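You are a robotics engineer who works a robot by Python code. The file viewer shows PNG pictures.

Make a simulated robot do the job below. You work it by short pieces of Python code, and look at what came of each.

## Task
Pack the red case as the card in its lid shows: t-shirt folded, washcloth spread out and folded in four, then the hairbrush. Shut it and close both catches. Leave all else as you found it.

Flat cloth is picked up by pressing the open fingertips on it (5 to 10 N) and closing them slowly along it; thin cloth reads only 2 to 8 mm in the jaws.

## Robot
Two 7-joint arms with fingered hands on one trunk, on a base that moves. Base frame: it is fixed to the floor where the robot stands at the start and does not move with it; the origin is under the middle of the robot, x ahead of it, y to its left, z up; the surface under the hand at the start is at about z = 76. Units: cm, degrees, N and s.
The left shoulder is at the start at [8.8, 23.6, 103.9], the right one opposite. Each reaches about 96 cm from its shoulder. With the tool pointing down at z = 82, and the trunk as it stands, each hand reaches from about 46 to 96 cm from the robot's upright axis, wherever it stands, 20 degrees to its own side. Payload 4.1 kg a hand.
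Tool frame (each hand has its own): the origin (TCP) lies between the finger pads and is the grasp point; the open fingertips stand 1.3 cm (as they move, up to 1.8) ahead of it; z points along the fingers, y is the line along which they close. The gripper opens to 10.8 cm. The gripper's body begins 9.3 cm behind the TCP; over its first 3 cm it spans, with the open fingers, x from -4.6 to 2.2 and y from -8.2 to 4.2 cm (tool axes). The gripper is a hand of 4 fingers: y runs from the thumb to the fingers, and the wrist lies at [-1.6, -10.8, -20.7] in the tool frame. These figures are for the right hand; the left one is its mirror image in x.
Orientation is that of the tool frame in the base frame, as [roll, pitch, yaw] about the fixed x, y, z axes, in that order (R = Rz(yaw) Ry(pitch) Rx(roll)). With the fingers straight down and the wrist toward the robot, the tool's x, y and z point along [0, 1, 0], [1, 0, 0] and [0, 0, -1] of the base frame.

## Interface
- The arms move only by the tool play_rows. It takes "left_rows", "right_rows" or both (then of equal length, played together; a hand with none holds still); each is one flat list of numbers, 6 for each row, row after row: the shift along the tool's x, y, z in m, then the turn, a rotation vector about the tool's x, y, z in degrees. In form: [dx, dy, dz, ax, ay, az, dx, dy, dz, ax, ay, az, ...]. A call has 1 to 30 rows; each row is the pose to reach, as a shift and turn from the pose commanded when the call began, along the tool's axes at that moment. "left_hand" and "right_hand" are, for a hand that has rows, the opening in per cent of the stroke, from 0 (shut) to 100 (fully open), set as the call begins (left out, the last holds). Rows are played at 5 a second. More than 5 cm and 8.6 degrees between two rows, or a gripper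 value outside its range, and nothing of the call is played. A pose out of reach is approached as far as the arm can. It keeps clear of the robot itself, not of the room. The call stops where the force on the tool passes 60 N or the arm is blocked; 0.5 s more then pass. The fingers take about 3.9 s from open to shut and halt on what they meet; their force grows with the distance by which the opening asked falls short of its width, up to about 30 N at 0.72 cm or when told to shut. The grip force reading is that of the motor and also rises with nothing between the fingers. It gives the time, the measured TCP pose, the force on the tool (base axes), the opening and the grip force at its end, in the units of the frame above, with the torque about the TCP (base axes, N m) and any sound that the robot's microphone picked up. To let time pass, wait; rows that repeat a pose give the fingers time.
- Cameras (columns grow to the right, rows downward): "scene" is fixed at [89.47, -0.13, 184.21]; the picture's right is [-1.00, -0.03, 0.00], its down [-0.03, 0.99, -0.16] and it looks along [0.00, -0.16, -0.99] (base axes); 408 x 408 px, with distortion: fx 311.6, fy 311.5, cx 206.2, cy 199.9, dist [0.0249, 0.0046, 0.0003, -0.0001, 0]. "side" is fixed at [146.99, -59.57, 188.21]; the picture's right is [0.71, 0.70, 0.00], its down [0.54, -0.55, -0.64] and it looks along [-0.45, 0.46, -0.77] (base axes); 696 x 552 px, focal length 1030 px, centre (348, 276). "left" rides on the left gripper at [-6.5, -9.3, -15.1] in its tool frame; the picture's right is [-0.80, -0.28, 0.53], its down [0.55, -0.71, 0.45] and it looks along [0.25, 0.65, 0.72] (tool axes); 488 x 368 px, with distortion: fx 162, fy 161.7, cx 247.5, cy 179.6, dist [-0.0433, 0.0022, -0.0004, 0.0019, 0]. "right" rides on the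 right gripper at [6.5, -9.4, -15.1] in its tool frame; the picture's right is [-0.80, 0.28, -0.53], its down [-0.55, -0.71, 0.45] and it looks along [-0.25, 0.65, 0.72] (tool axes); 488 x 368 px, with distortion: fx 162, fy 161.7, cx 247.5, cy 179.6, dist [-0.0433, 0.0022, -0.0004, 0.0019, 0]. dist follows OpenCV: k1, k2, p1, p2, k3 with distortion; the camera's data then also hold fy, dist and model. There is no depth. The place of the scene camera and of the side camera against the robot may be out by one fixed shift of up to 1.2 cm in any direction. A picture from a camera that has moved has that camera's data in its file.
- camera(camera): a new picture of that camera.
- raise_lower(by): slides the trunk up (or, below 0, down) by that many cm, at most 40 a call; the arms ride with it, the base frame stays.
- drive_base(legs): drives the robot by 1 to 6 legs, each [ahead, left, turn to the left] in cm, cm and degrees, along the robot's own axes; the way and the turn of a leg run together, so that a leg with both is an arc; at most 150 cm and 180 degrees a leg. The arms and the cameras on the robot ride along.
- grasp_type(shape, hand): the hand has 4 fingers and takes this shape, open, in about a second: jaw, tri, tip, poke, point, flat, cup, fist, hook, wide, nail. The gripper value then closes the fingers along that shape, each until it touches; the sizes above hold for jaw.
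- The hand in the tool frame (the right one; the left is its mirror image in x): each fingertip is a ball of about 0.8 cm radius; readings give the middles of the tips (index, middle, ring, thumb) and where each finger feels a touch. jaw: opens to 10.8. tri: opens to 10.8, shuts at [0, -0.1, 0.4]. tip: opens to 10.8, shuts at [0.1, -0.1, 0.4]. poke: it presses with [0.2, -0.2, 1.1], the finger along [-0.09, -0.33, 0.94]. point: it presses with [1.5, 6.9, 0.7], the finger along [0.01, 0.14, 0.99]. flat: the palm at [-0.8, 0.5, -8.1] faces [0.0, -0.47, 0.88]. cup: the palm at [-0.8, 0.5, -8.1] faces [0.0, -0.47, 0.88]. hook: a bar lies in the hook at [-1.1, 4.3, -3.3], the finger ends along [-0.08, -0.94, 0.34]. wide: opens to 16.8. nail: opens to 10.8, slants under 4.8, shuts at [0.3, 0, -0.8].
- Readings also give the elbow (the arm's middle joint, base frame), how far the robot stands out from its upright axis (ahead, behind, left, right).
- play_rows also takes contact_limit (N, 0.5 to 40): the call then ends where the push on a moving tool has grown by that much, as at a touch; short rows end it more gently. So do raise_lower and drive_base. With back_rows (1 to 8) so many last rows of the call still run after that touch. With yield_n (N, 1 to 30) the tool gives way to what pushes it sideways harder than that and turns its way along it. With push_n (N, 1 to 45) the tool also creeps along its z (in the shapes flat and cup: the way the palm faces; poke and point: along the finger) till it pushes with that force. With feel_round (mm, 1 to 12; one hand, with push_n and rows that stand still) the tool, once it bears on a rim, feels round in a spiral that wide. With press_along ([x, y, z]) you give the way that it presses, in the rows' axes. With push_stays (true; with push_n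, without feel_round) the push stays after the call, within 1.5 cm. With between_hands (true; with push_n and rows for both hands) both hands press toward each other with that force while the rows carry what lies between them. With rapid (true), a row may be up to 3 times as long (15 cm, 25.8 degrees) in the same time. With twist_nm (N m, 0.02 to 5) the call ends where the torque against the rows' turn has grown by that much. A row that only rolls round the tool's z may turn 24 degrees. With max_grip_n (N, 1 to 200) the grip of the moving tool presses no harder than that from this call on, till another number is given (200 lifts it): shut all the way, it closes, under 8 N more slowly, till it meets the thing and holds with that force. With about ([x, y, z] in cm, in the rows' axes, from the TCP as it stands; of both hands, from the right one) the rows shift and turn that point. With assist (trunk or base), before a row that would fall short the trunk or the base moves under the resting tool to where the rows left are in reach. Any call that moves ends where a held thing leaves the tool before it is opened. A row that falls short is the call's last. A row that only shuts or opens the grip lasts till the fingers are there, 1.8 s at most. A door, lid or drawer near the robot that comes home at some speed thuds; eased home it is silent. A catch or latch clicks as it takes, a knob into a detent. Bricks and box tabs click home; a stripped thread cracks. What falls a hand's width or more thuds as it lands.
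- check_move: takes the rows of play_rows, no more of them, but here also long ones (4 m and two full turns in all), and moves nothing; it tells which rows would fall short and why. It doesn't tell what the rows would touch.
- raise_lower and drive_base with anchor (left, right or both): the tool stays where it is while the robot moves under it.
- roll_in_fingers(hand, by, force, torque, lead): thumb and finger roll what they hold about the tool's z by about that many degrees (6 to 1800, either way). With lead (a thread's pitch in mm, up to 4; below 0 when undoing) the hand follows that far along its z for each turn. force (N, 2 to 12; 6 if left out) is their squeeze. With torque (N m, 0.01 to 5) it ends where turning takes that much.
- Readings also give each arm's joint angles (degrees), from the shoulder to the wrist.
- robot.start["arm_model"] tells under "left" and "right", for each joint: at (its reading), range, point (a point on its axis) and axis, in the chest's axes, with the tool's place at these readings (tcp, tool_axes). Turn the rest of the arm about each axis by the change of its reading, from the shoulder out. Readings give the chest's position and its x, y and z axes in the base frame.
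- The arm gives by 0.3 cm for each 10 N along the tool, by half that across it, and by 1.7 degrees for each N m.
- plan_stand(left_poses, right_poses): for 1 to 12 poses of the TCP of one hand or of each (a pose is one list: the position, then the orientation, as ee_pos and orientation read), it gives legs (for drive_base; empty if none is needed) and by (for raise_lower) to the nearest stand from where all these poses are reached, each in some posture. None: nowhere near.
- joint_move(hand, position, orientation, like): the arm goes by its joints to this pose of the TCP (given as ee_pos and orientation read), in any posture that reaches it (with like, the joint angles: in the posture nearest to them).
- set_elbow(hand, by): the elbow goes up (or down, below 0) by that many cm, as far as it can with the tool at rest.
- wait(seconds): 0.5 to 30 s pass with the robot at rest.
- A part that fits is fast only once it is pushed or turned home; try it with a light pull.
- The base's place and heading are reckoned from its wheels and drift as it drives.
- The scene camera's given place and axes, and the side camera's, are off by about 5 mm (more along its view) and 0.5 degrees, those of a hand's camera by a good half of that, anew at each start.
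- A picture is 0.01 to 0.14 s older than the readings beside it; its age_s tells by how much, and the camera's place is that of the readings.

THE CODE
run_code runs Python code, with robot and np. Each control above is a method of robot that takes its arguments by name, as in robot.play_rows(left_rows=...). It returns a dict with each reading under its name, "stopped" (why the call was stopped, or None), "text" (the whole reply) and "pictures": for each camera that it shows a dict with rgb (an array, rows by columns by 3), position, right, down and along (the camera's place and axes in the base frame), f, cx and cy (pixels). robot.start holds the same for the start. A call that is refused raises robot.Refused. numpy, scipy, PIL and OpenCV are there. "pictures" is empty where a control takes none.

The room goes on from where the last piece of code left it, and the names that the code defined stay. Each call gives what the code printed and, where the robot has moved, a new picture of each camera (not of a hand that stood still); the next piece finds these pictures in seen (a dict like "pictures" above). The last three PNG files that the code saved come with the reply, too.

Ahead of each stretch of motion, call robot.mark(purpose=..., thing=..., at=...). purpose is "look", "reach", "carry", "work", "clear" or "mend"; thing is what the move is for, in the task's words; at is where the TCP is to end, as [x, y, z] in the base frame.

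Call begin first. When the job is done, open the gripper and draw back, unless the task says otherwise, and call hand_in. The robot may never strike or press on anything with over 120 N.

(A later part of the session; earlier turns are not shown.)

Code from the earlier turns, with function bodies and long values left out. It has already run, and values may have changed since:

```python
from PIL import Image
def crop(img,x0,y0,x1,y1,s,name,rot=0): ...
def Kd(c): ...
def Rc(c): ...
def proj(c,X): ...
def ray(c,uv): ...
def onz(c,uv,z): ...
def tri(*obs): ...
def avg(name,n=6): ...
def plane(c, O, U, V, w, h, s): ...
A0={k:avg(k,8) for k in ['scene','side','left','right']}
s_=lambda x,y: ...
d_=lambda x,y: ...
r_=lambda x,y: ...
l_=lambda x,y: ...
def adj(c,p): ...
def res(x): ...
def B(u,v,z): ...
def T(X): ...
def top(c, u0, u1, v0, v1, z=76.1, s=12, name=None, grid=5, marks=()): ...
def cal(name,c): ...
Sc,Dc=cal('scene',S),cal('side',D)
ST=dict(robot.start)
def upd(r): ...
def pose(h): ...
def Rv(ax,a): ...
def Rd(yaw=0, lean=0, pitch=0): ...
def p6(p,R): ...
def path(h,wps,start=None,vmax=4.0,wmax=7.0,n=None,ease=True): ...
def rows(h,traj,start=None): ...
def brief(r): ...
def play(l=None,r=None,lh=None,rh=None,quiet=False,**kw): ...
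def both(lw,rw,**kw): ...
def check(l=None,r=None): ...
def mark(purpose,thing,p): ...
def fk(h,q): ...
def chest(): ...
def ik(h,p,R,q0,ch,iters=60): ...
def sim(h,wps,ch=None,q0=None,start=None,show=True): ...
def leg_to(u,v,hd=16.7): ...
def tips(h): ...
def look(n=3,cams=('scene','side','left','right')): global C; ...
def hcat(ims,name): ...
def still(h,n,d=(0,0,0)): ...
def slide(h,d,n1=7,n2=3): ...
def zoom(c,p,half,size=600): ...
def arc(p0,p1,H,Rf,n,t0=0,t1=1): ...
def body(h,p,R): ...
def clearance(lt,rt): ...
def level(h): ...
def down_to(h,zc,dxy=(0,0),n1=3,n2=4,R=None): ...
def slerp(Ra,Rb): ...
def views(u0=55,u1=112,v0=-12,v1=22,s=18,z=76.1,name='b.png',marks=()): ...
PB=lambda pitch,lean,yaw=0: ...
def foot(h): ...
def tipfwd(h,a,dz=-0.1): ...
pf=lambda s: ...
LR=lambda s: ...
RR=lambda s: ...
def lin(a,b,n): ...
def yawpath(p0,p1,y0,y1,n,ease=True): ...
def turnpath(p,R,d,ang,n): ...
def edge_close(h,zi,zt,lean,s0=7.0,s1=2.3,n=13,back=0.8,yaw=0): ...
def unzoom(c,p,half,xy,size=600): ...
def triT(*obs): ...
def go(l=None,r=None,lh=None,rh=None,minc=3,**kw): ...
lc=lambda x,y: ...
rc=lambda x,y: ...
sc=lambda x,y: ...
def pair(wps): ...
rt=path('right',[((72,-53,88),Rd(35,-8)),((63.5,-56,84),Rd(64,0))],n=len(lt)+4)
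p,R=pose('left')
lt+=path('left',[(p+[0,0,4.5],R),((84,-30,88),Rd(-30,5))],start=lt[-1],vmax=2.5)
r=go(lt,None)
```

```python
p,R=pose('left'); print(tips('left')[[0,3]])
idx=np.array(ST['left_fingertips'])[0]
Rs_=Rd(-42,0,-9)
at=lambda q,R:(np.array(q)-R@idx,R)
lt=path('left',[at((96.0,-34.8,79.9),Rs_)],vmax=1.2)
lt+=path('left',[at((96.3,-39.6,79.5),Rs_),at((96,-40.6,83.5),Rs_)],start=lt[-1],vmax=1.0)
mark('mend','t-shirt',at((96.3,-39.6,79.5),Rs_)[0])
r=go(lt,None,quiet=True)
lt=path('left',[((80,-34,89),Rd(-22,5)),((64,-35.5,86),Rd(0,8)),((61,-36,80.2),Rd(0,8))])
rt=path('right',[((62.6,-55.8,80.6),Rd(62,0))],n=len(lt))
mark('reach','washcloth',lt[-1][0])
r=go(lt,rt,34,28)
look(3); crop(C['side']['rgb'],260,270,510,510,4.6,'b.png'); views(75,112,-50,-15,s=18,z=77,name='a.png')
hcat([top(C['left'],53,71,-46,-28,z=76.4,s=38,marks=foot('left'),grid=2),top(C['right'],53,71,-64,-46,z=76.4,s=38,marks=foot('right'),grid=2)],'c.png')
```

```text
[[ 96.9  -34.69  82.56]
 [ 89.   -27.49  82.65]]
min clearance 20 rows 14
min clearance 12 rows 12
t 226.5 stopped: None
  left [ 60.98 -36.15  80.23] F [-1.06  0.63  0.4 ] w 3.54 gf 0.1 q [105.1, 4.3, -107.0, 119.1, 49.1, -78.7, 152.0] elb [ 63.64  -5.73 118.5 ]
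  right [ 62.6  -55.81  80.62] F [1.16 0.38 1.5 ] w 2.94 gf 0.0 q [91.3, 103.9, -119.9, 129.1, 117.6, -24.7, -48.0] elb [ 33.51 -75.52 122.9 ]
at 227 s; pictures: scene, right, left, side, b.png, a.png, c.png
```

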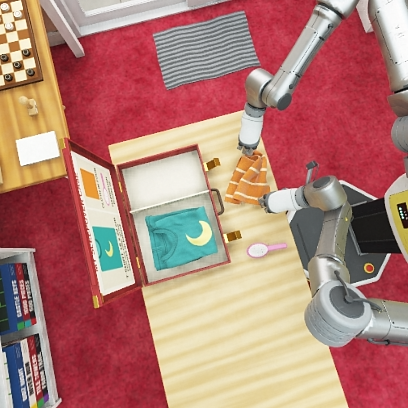

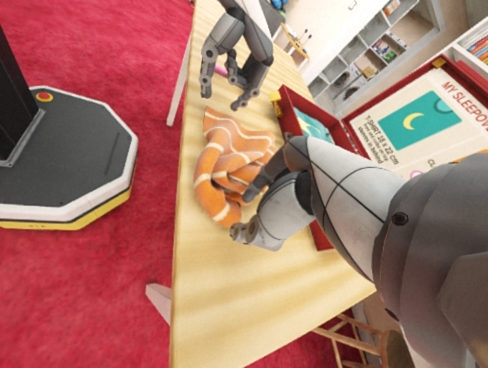

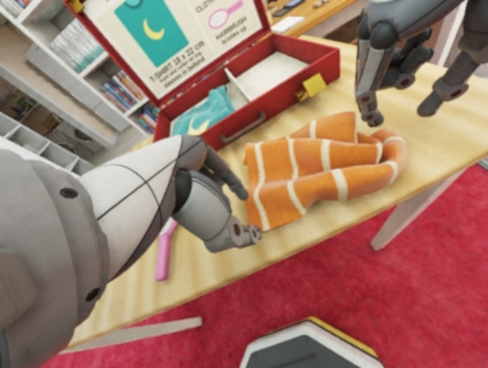

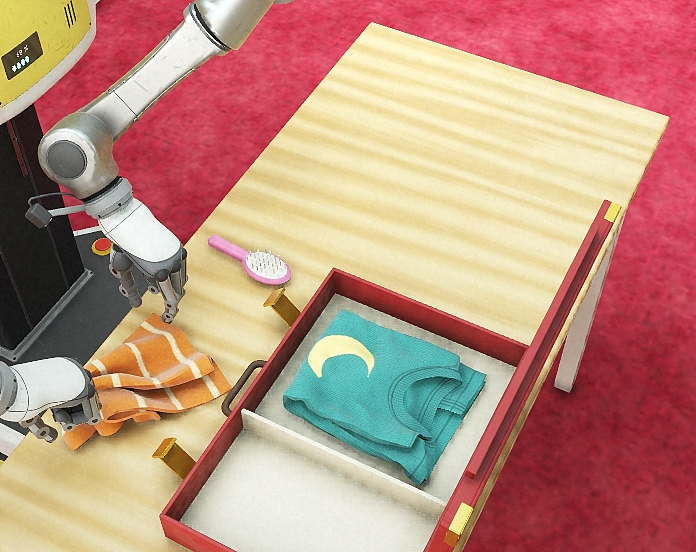

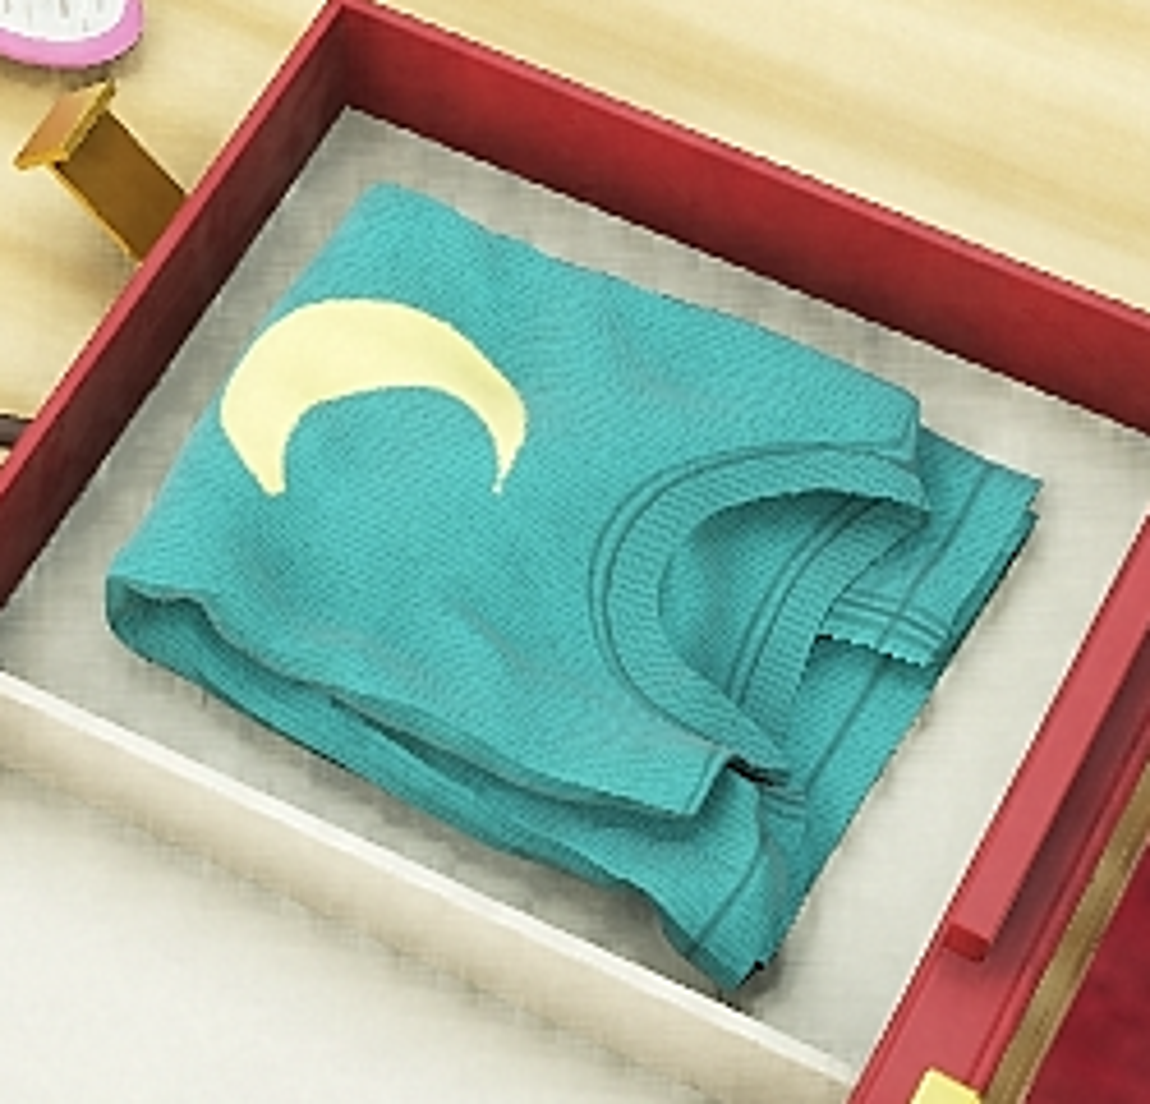

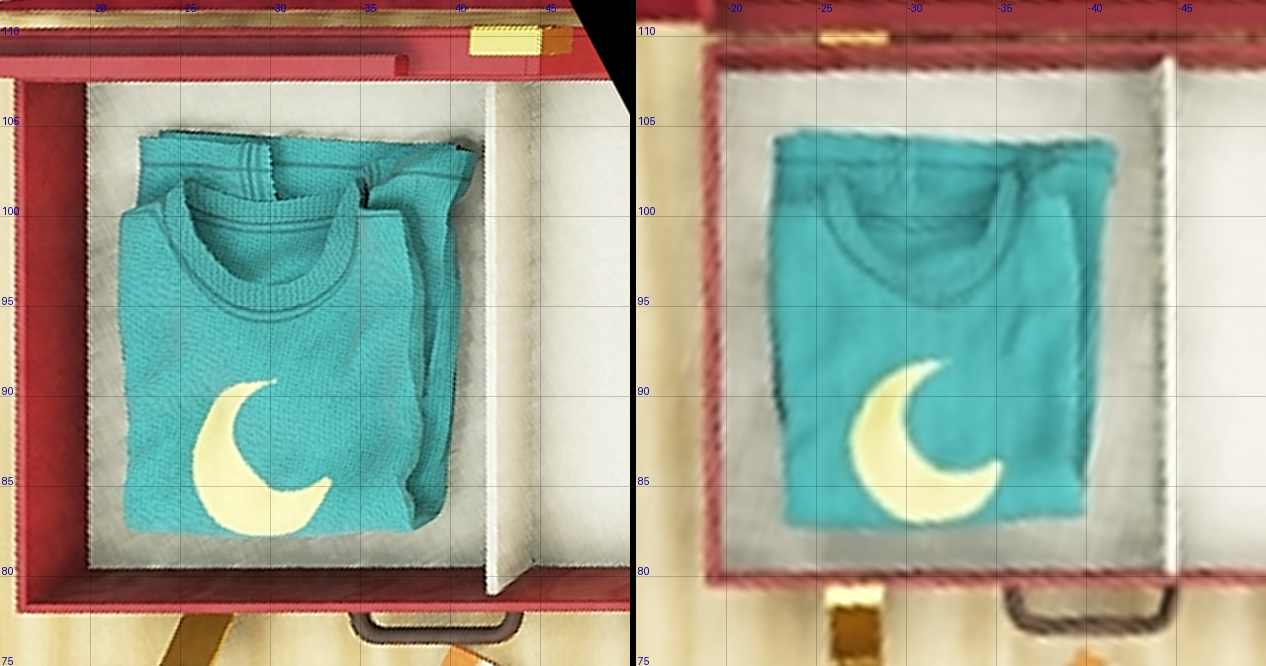

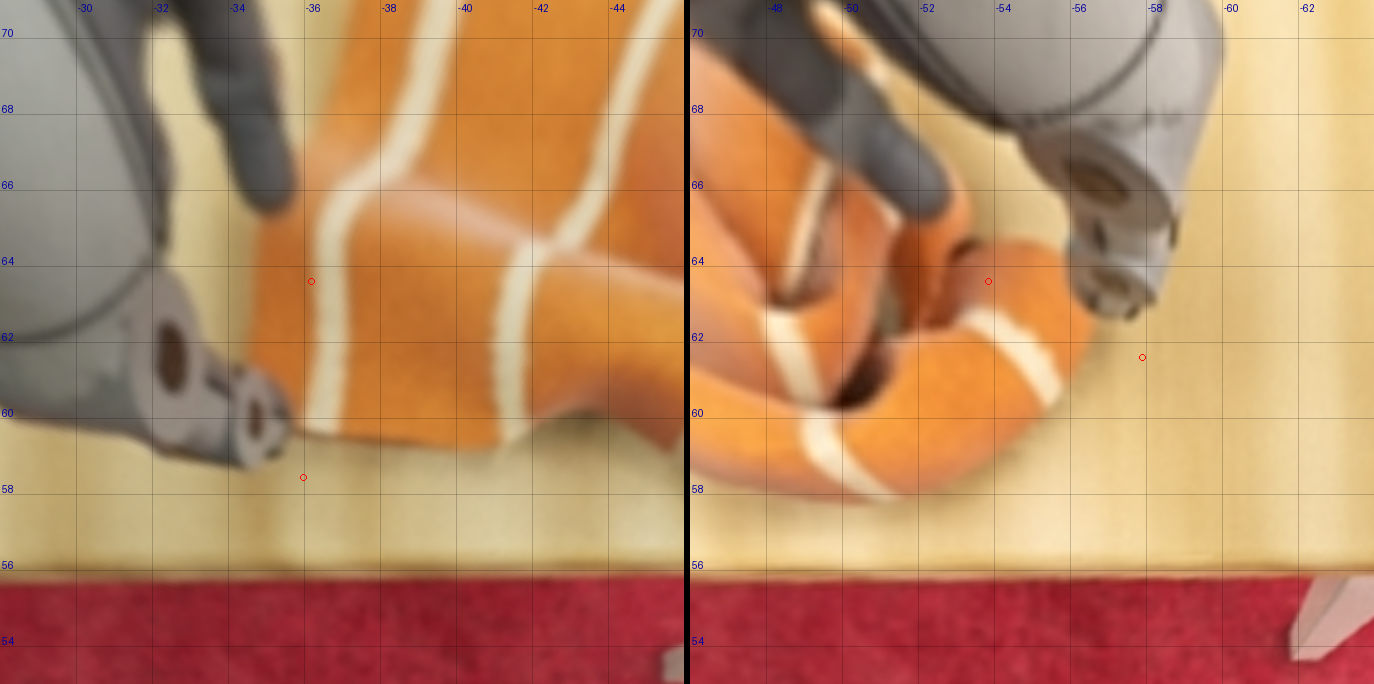

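```python
mark('reach','washcloth',(61.4,-36.1,77.4))
r=play(down_to('left',77.05,(0.45,0.1),n1=5,n2=5),down_to('right',77.05,(-0.6,0.2),n1=5,n2=5),push_n=7)
print(tips('left')[[0,3]],tips('right')[[0,3]])
look(2,('left','right','side'))
hcat([zoom(C['left'],pose('left')[0],6),zoom(C['right'],pose('right')[0],6)],'a.png')
hcat([zoom(C['left'],pose('right')[0],7),zoom(C['side'],pose('right')[0],7)],'b.png')
```

```text
t 228.8 stopped: None
  left [ 61.4  -36.18  77.41] F [-3.32 -0.99  7.6 ] w 3.48 gf 0.1 q [101.9, 2.6, -110.0, 116.5, 45.1, -78.9, 152.6] elb [ 63.77  -5.98 115.9 ]
  right [ 61.93 -55.66  77.69] F [-1.95 -0.25  2.7 ] w 2.97 gf 0.1 q [87.4, 101.3, -121.1, 128.6, 116.4, -19.7, -49.3] elb [ 35.   -75.44 122.3 ]
   left_touch [None, None, None, [0.69, -2.75, 1.21]]
[[ 63.89 -36.23  77.05]
 [ 58.85 -36.    77.11]] [[ 62.93 -53.71  77.29]
 [ 60.92 -57.75  77.31]]
at 229 s; pictures: scene, right, left, side, a.png, b.png
```

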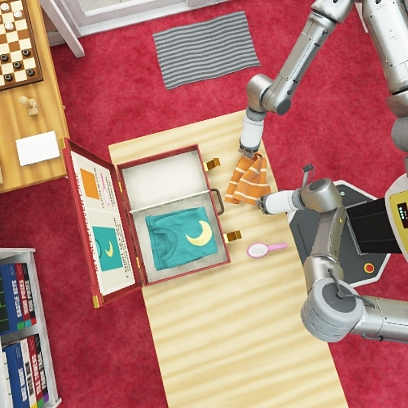

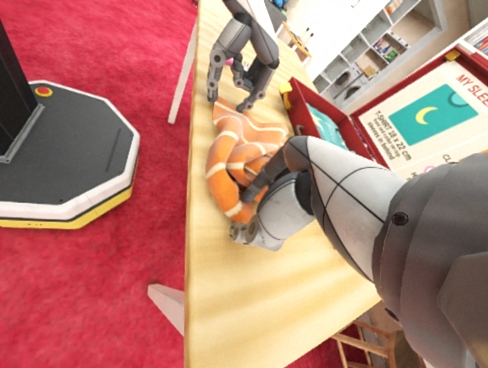

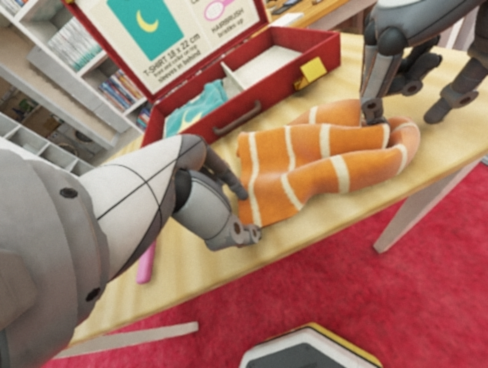

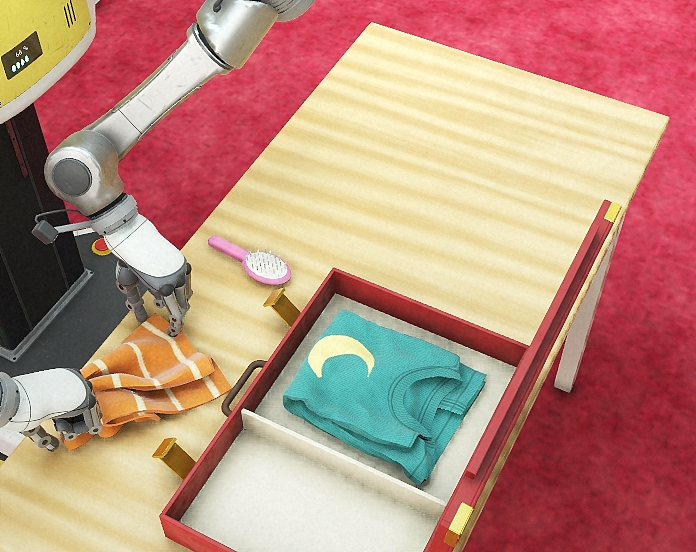

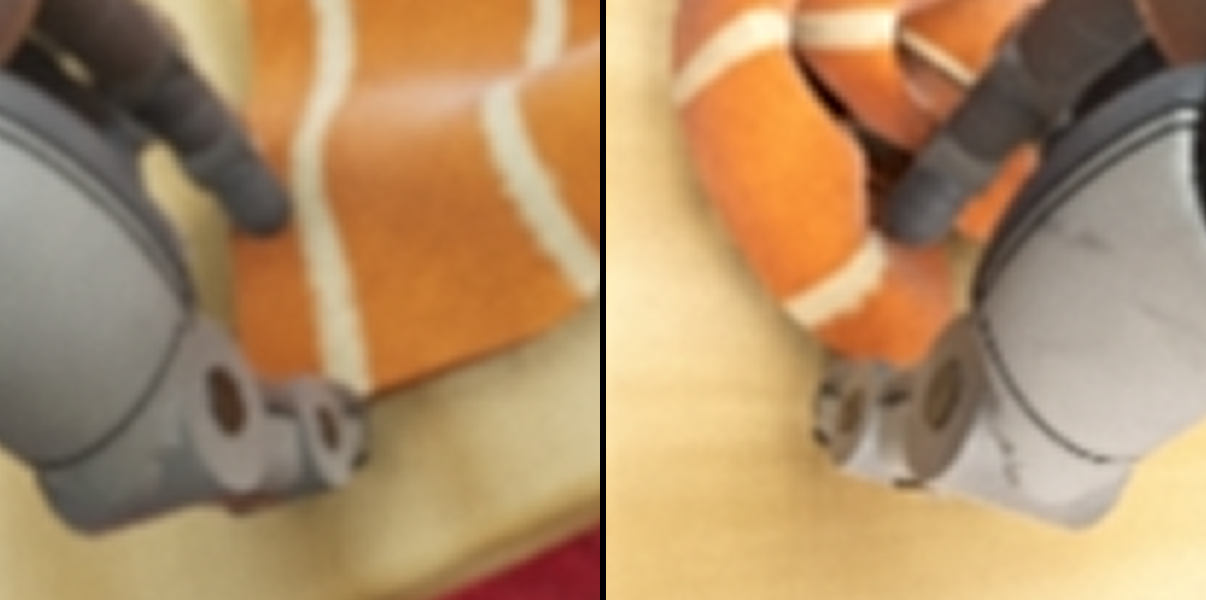

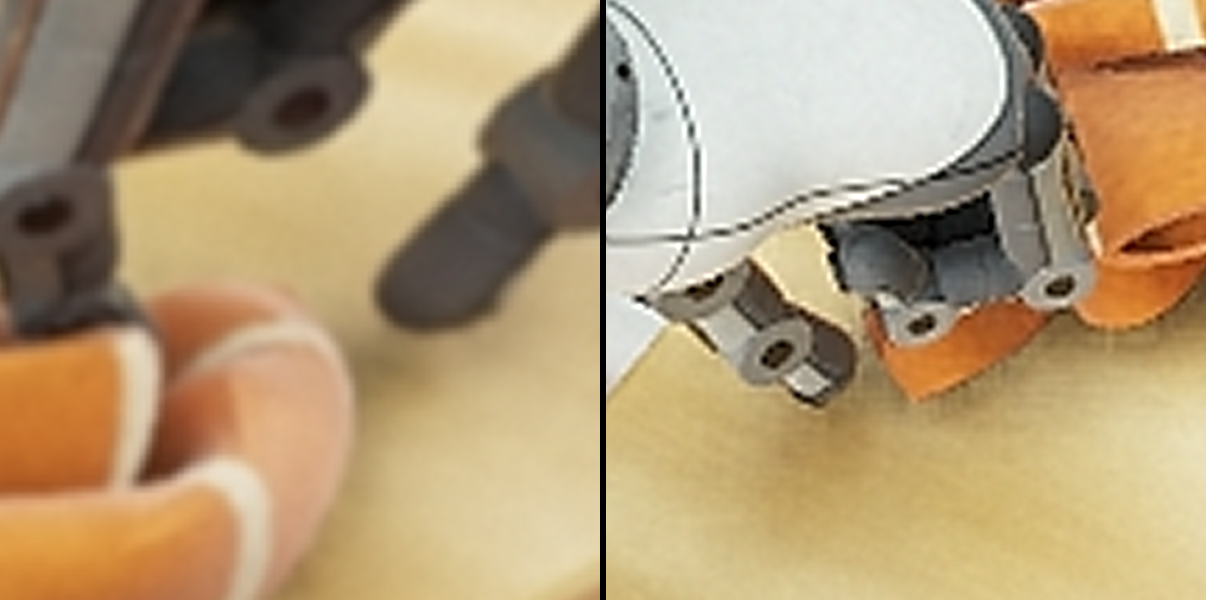

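```python
mark('work','washcloth',(62.8,-36.1,77.4))
p,R=pose('right')
rt=[(p+R[:,1]*0.8*min(1,(i+1)/5)+[0,0,-0.3],R) for i in range(11)]
r=play(slide('left',(1.3,0,0),6,5),rt,0,0,push_n=6)
print(tips('left')[[0,3]],tips('right')[[0,3]])
look(2,('left','right','side'))
hcat([zoom(C['left'],pose('left')[0],6),zoom(C['right'],pose('right')[0],6)],'a.png')
hcat([zoom(C['right'],pose('left')[0],7),zoom(C['left'],pose('right')[0],7)],'b.png')
```

```text
t 231.5 stopped: None
  left [ 62.74 -36.09  77.52] F [-1.71  0.2   5.7 ] w 0.0 gf 29.9 q [101.6, 3.5, -110.1, 115.2, 45.0, -77.6, 151.0] elb [ 64.04  -5.43 115.9 ]
  right [ 62.39 -54.87  77.49] F [-1.11 -0.92  8.2 ] w 0.0 gf 29.7 q [87.5, 99.9, -121.7, 128.8, 114.2, -18.4, -46.5] elb [ 35.88 -75.29 122.2 ]
[[ 63.63 -36.27  77.1 ]
 [ 62.01 -36.2   77.08]] [[ 62.47 -54.42  76.91]
 [ 61.86 -55.8   77.08]]
at 232 s; pictures: scene, right, left, side, a.png, b.png
```

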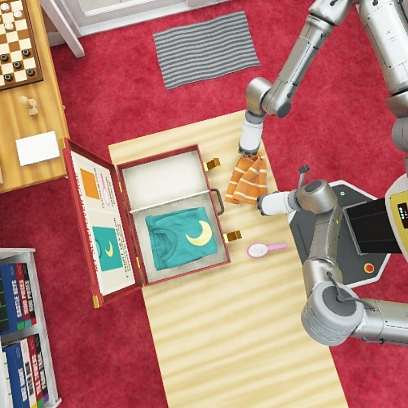

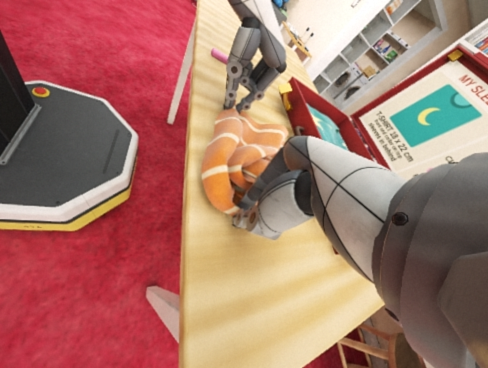

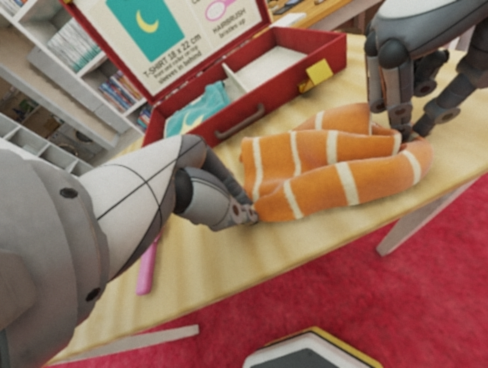

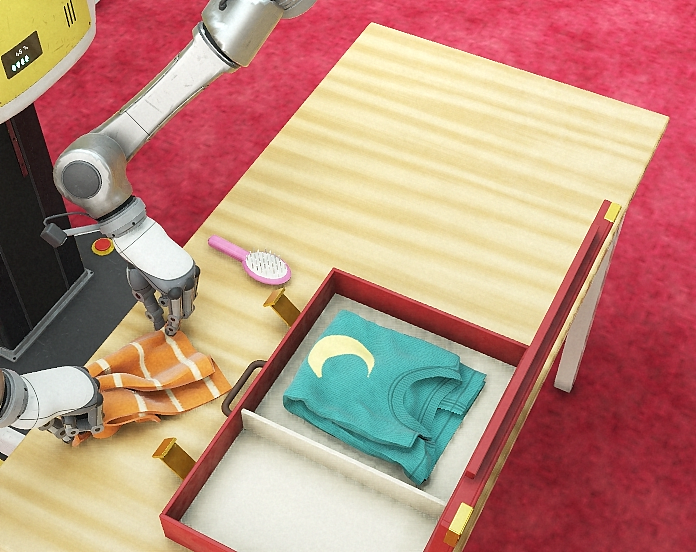

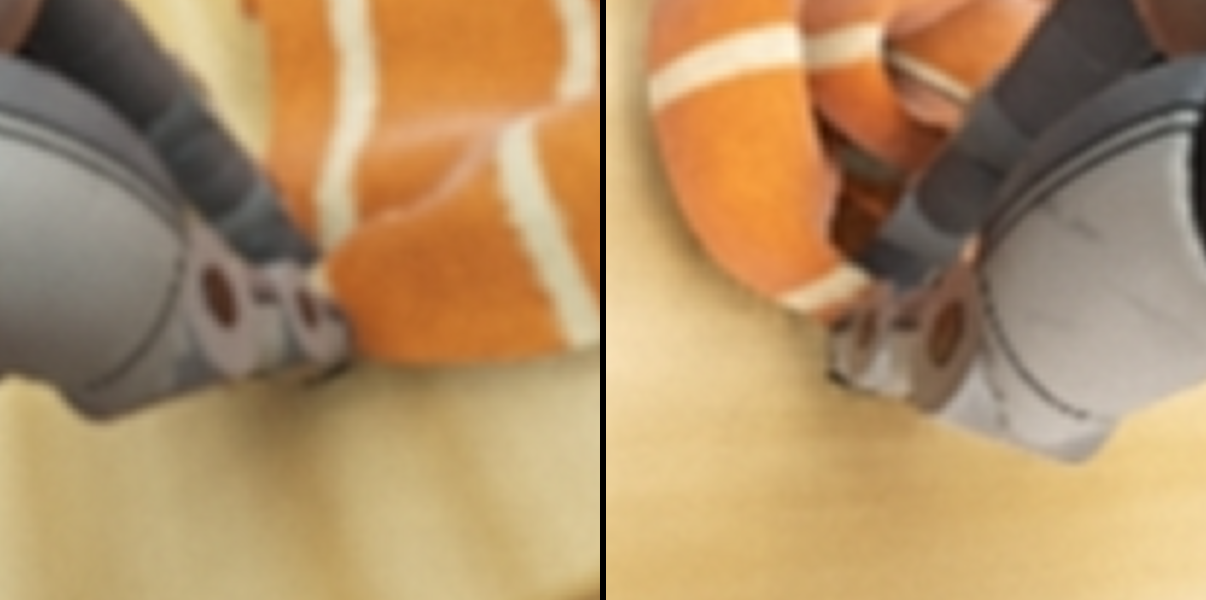

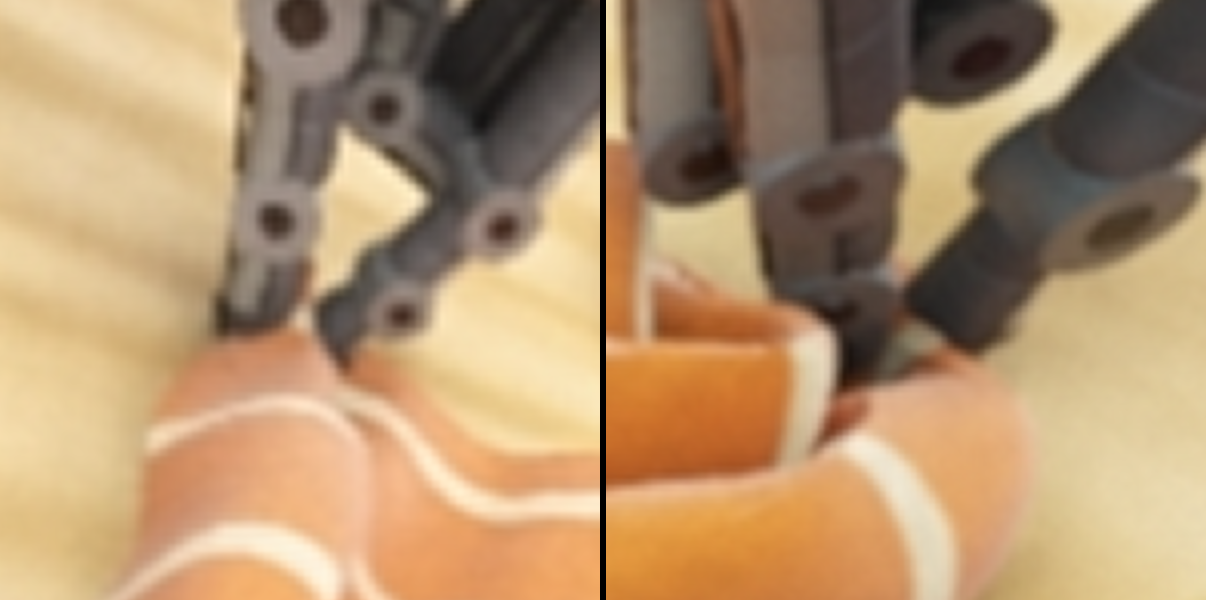

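```python
lw=[((63.5,-35,88),Rd(0,8)),((67,-31,99),Rd(-3,10,3)),((71,-25,108.5),Rd(-5,10,6))]
rw=[((63.2,-55.8,88),Rd(40,-3)),((67,-53.2,99),Rd(18,-8,3)),((71,-47.6,108.5),Rd(8,-10,6))]
lt,rt=both(lw,rw,vmax=2.5)
mark('carry','washcloth',lt[-1][0])
r=go(lt,rt)
if r: look(2); crop(C['side']['rgb'],0,60,400,500,2.6,'a.png')
```

```text
min clearance 11 rows 18
t 235.6 stopped: None
  left [ 71.02 -24.92 108.15] F [-1.04 -1.04 -1.1 ] w 0.0 gf 30.0 q [116.9, 41.5, -86.5, 129.5, 67.4, -75.0, 119.5] elb [ 59.97  15.1  133.4 ]
  right [ 70.95 -47.51 108.28] F [-0.91  0.8  -0.9 ] w 0.0 gf 30.4 q [109.7, 107.5, -95.6, 140.5, 82.4, -50.6, 59.0] elb [ 31.19 -74.92 125.6 ]
at 238 s; pictures: scene, right, left, side, a.png
```

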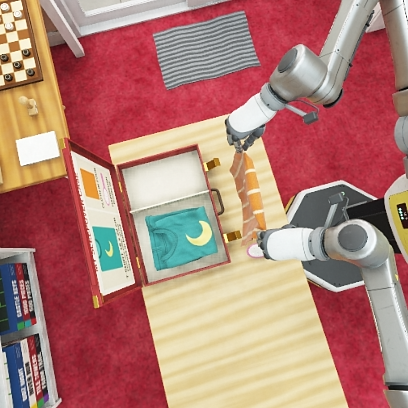

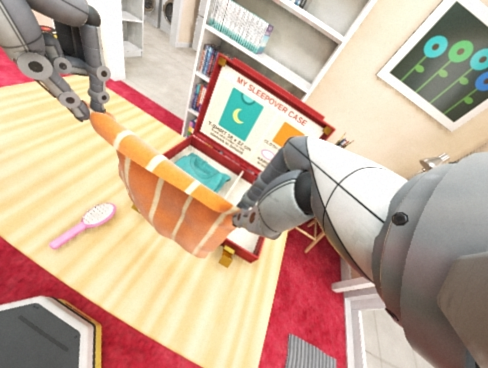

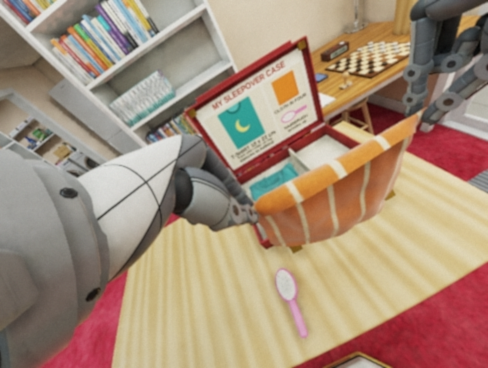

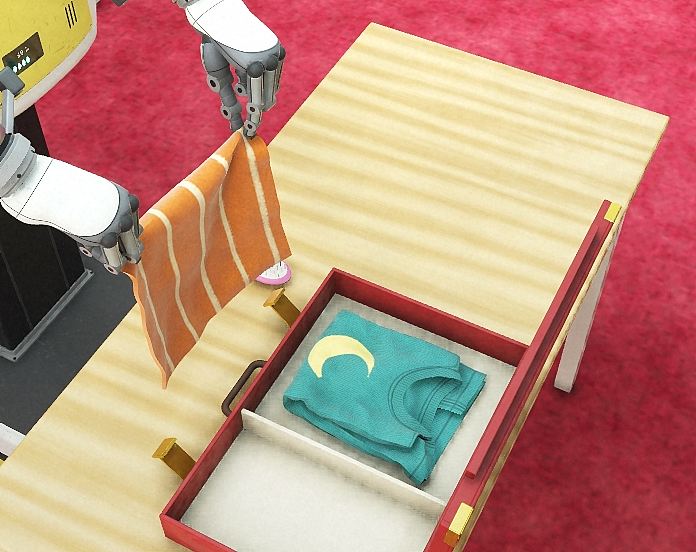

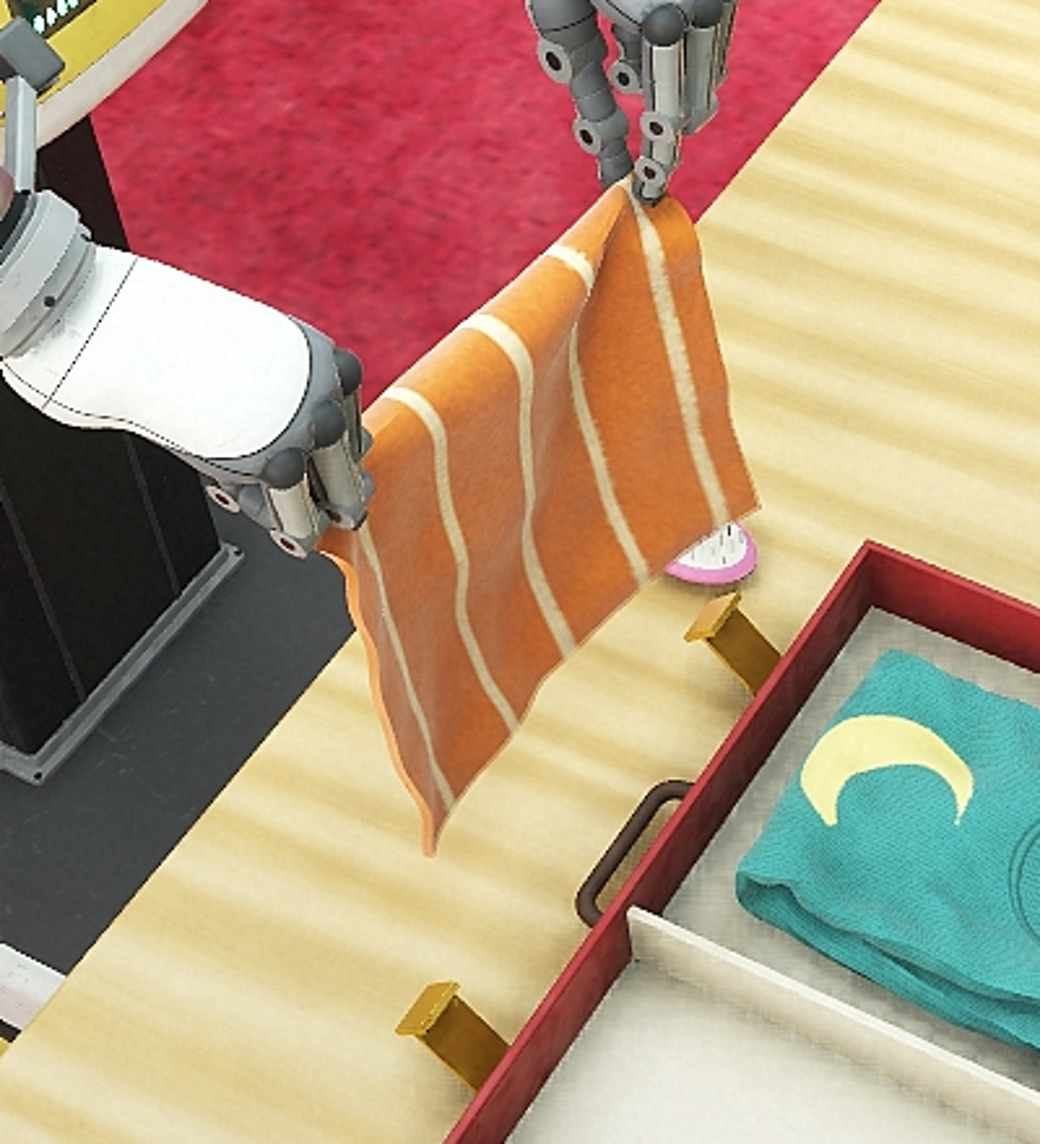

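```python
print('bottom right',triT(('side',(165.5,388)),('right',(201,257)))); print('bottom left',triT(('side',(292,255)),('left',(270,248)),('scene',(243,237))))
half=11.4
def pair(wps,lean=10):
    return ([((u,v+half,z),Rv([0,1,0],-pt)@Rd(-4,lean)) for u,v,z,pt in wps],[((u,v-half,z),Rv([0,1,0],-pt)@Rd(6,-lean)) for u,v,z,pt in wps])
lw,rw=pair([(79,-20,108,12),(91,-2,106,18),(95,3,103,20)])
l1,r1=both(lw,rw,vmax=3.0)
lw,rw=pair([(93,3,98.5,22),(85,3,90.5,26),(76,3,82.5,24),(69.5,3,78.6,14)])
l2=path('left',lw,start=l1[-1],vmax=2.0,n=20); r2=path('right',rw,start=r1[-1],vmax=2.0,n=20)
x=check(l1+l2,r1+r2)
if x['text'].startswith('every'):
    mark('carry','washcloth',l2[-1][0])
    r=go(l1,r1,quiet=True); r=go(l2,r2)
    look(2); views(58,104,-16,22,s=17); crop(C['side']['rgb'],230,60,560,300,4,'a.png')
```

```text
bottom right (array([ 71.9, -47.1,  83.6]), array([0.3, 0.3]))
bottom left (array([ 75.2, -23.9,  87.1]), array([1. , 2. , 2.2]))
every row is in reach
left fingertips at the last pose, as now bent (base frame): [[63.3, 33.8, 78.4], [60.2, 35.2, 84.5], [59.5, 37.0, 85.0], [61.7, 33.4, 78.1]]
right fingertips at the last pose, as now bent (base frame): [[69.6, 12.4, 78.2], [68.3, 9.5, 84.4], [68.8, 7.8, 84.9], [68.2, 11.7, 77.9]]
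min clearance 12 rows 20
min clearance 12 rows 20
t 248.9 stopped: None
  left [69.49 14.29 78.57] F [-1.29 -0.13  0.2 ] w 0.0 gf 30.0 q [42.1, 87.8, -87.4, 133.7, -14.0, -42.6, 112.8] elb [ 37.7   45.28 110.8 ]
  right [69.54 -8.36 78.61] F [-0.79  1.18  1.5 ] w 0.0 gf 29.6 q [79.7, 27.9, -108.7, 127.3, 11.5, -88.1, 130.8] elb [ 65.65 -44.96 106.5 ]
at 249 s; pictures: scene, right, left, side, b.png, a.png
```

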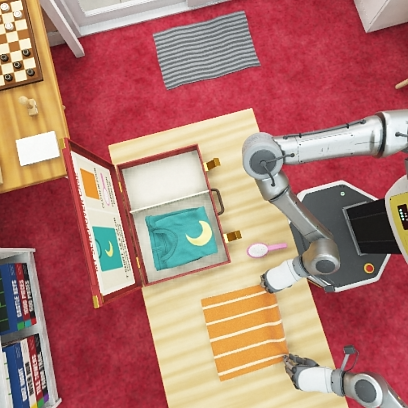

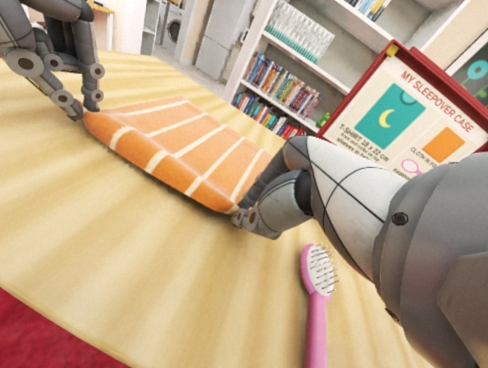

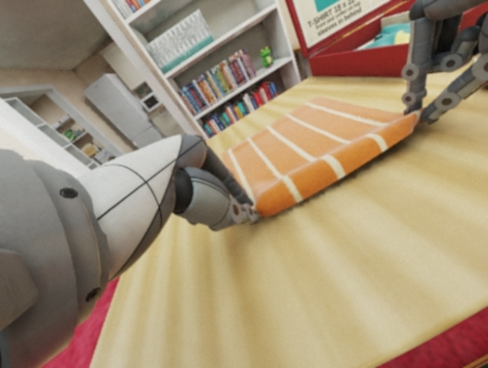

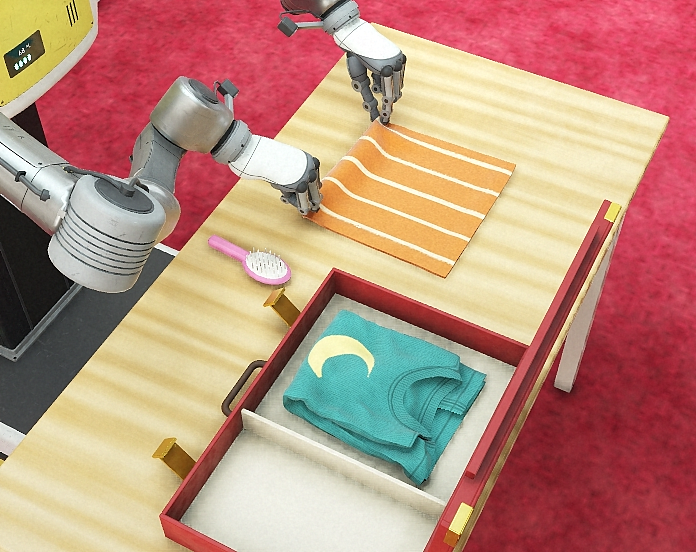

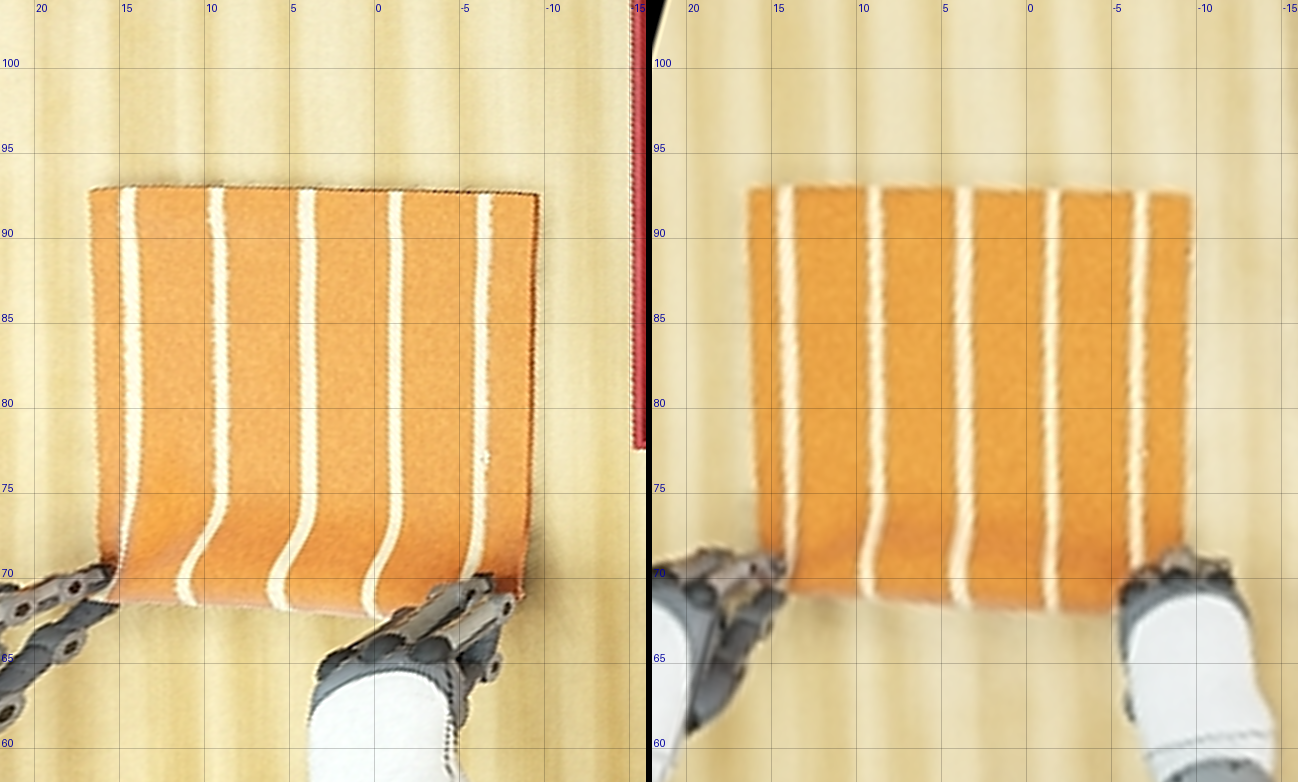

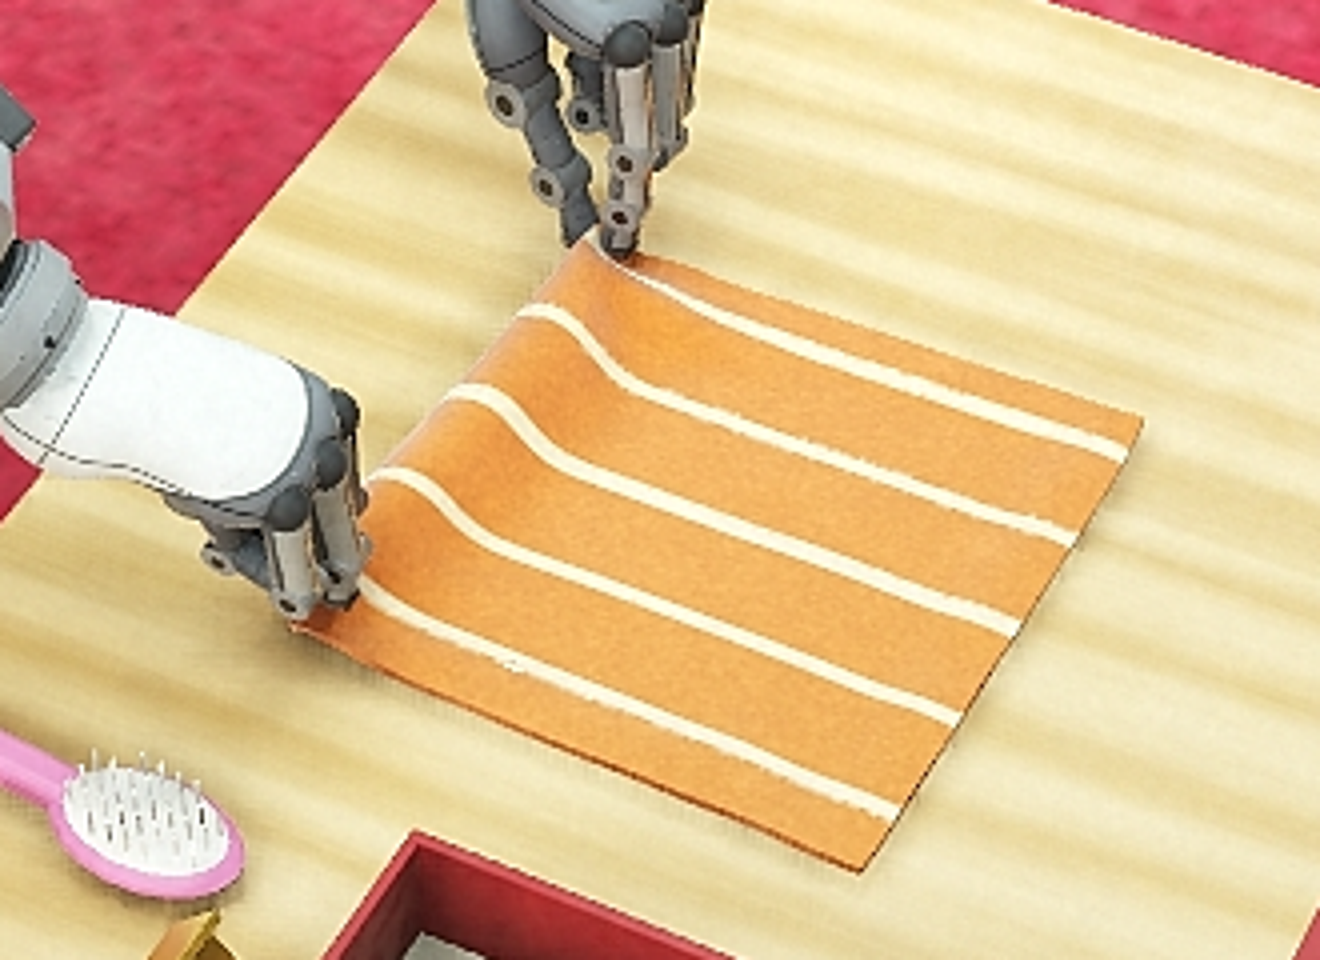

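```python
pl,Rl=pose('left'); pr,Rr_=pose('right')
lt=path('left',[(pl+[-0.6,0,1.2],Rl)],n=3); lt+=[lt[-1]]*3; lt+=path('left',[(pl+[-0.8,3,3.5],Rl),((78,18,86),PB(4,10)),((90.8,15,81.5),PB(0,10))],start=lt[-1],n=12)
rt=path('right',[(pr+[-0.6,0,1.2],Rr_)],n=3); rt+=[rt[-1]]*3; rt+=path('right',[(pr+[-0.8,-3,3.5],Rr_),((78,-10.5,86),PB(4,-10)),((90.4,-8,81.5),PB(0,-10))],start=rt[-1],n=12)
mark('clear','washcloth',lt[8][0])
r=go(lt[:10],rt[:10],40,40,quiet=True)
mark('reach','washcloth',lt[-1][0])
r=go(lt[10:],rt[10:],34,34)
look(3); m=foot('left')+foot('right'); views(60,102,-16,22,s=17,marks=m)
hcat([top(C['left'],80,100,4,22,z=76.3,s=30,marks=m),top(C['right'],80,100,-14,4,z=76.3,s=30,marks=m)],'a.png')
```

```text
min clearance 12 rows 10
min clearance 10 rows 8
t 253.5 stopped: None
  left [90.87 15.1  81.57] F [-2.17 -0.29  0.2 ] w 3.86 gf 0.0 q [72.8, 69.8, -92.8, 102.9, 49.8, -36.2, 76.8] elb [ 52.33  37.65 113.5 ]
  right [90.41 -8.01 81.58] F [ 0.79 -0.13  0.  ] w 3.59 gf 0.1 q [86.9, 28.5, -97.6, 92.6, 45.6, -57.6, 106.6] elb [ 66.4  -43.51 111.9 ]
at 253 s; pictures: scene, right, left, side, b.png, a.png
```

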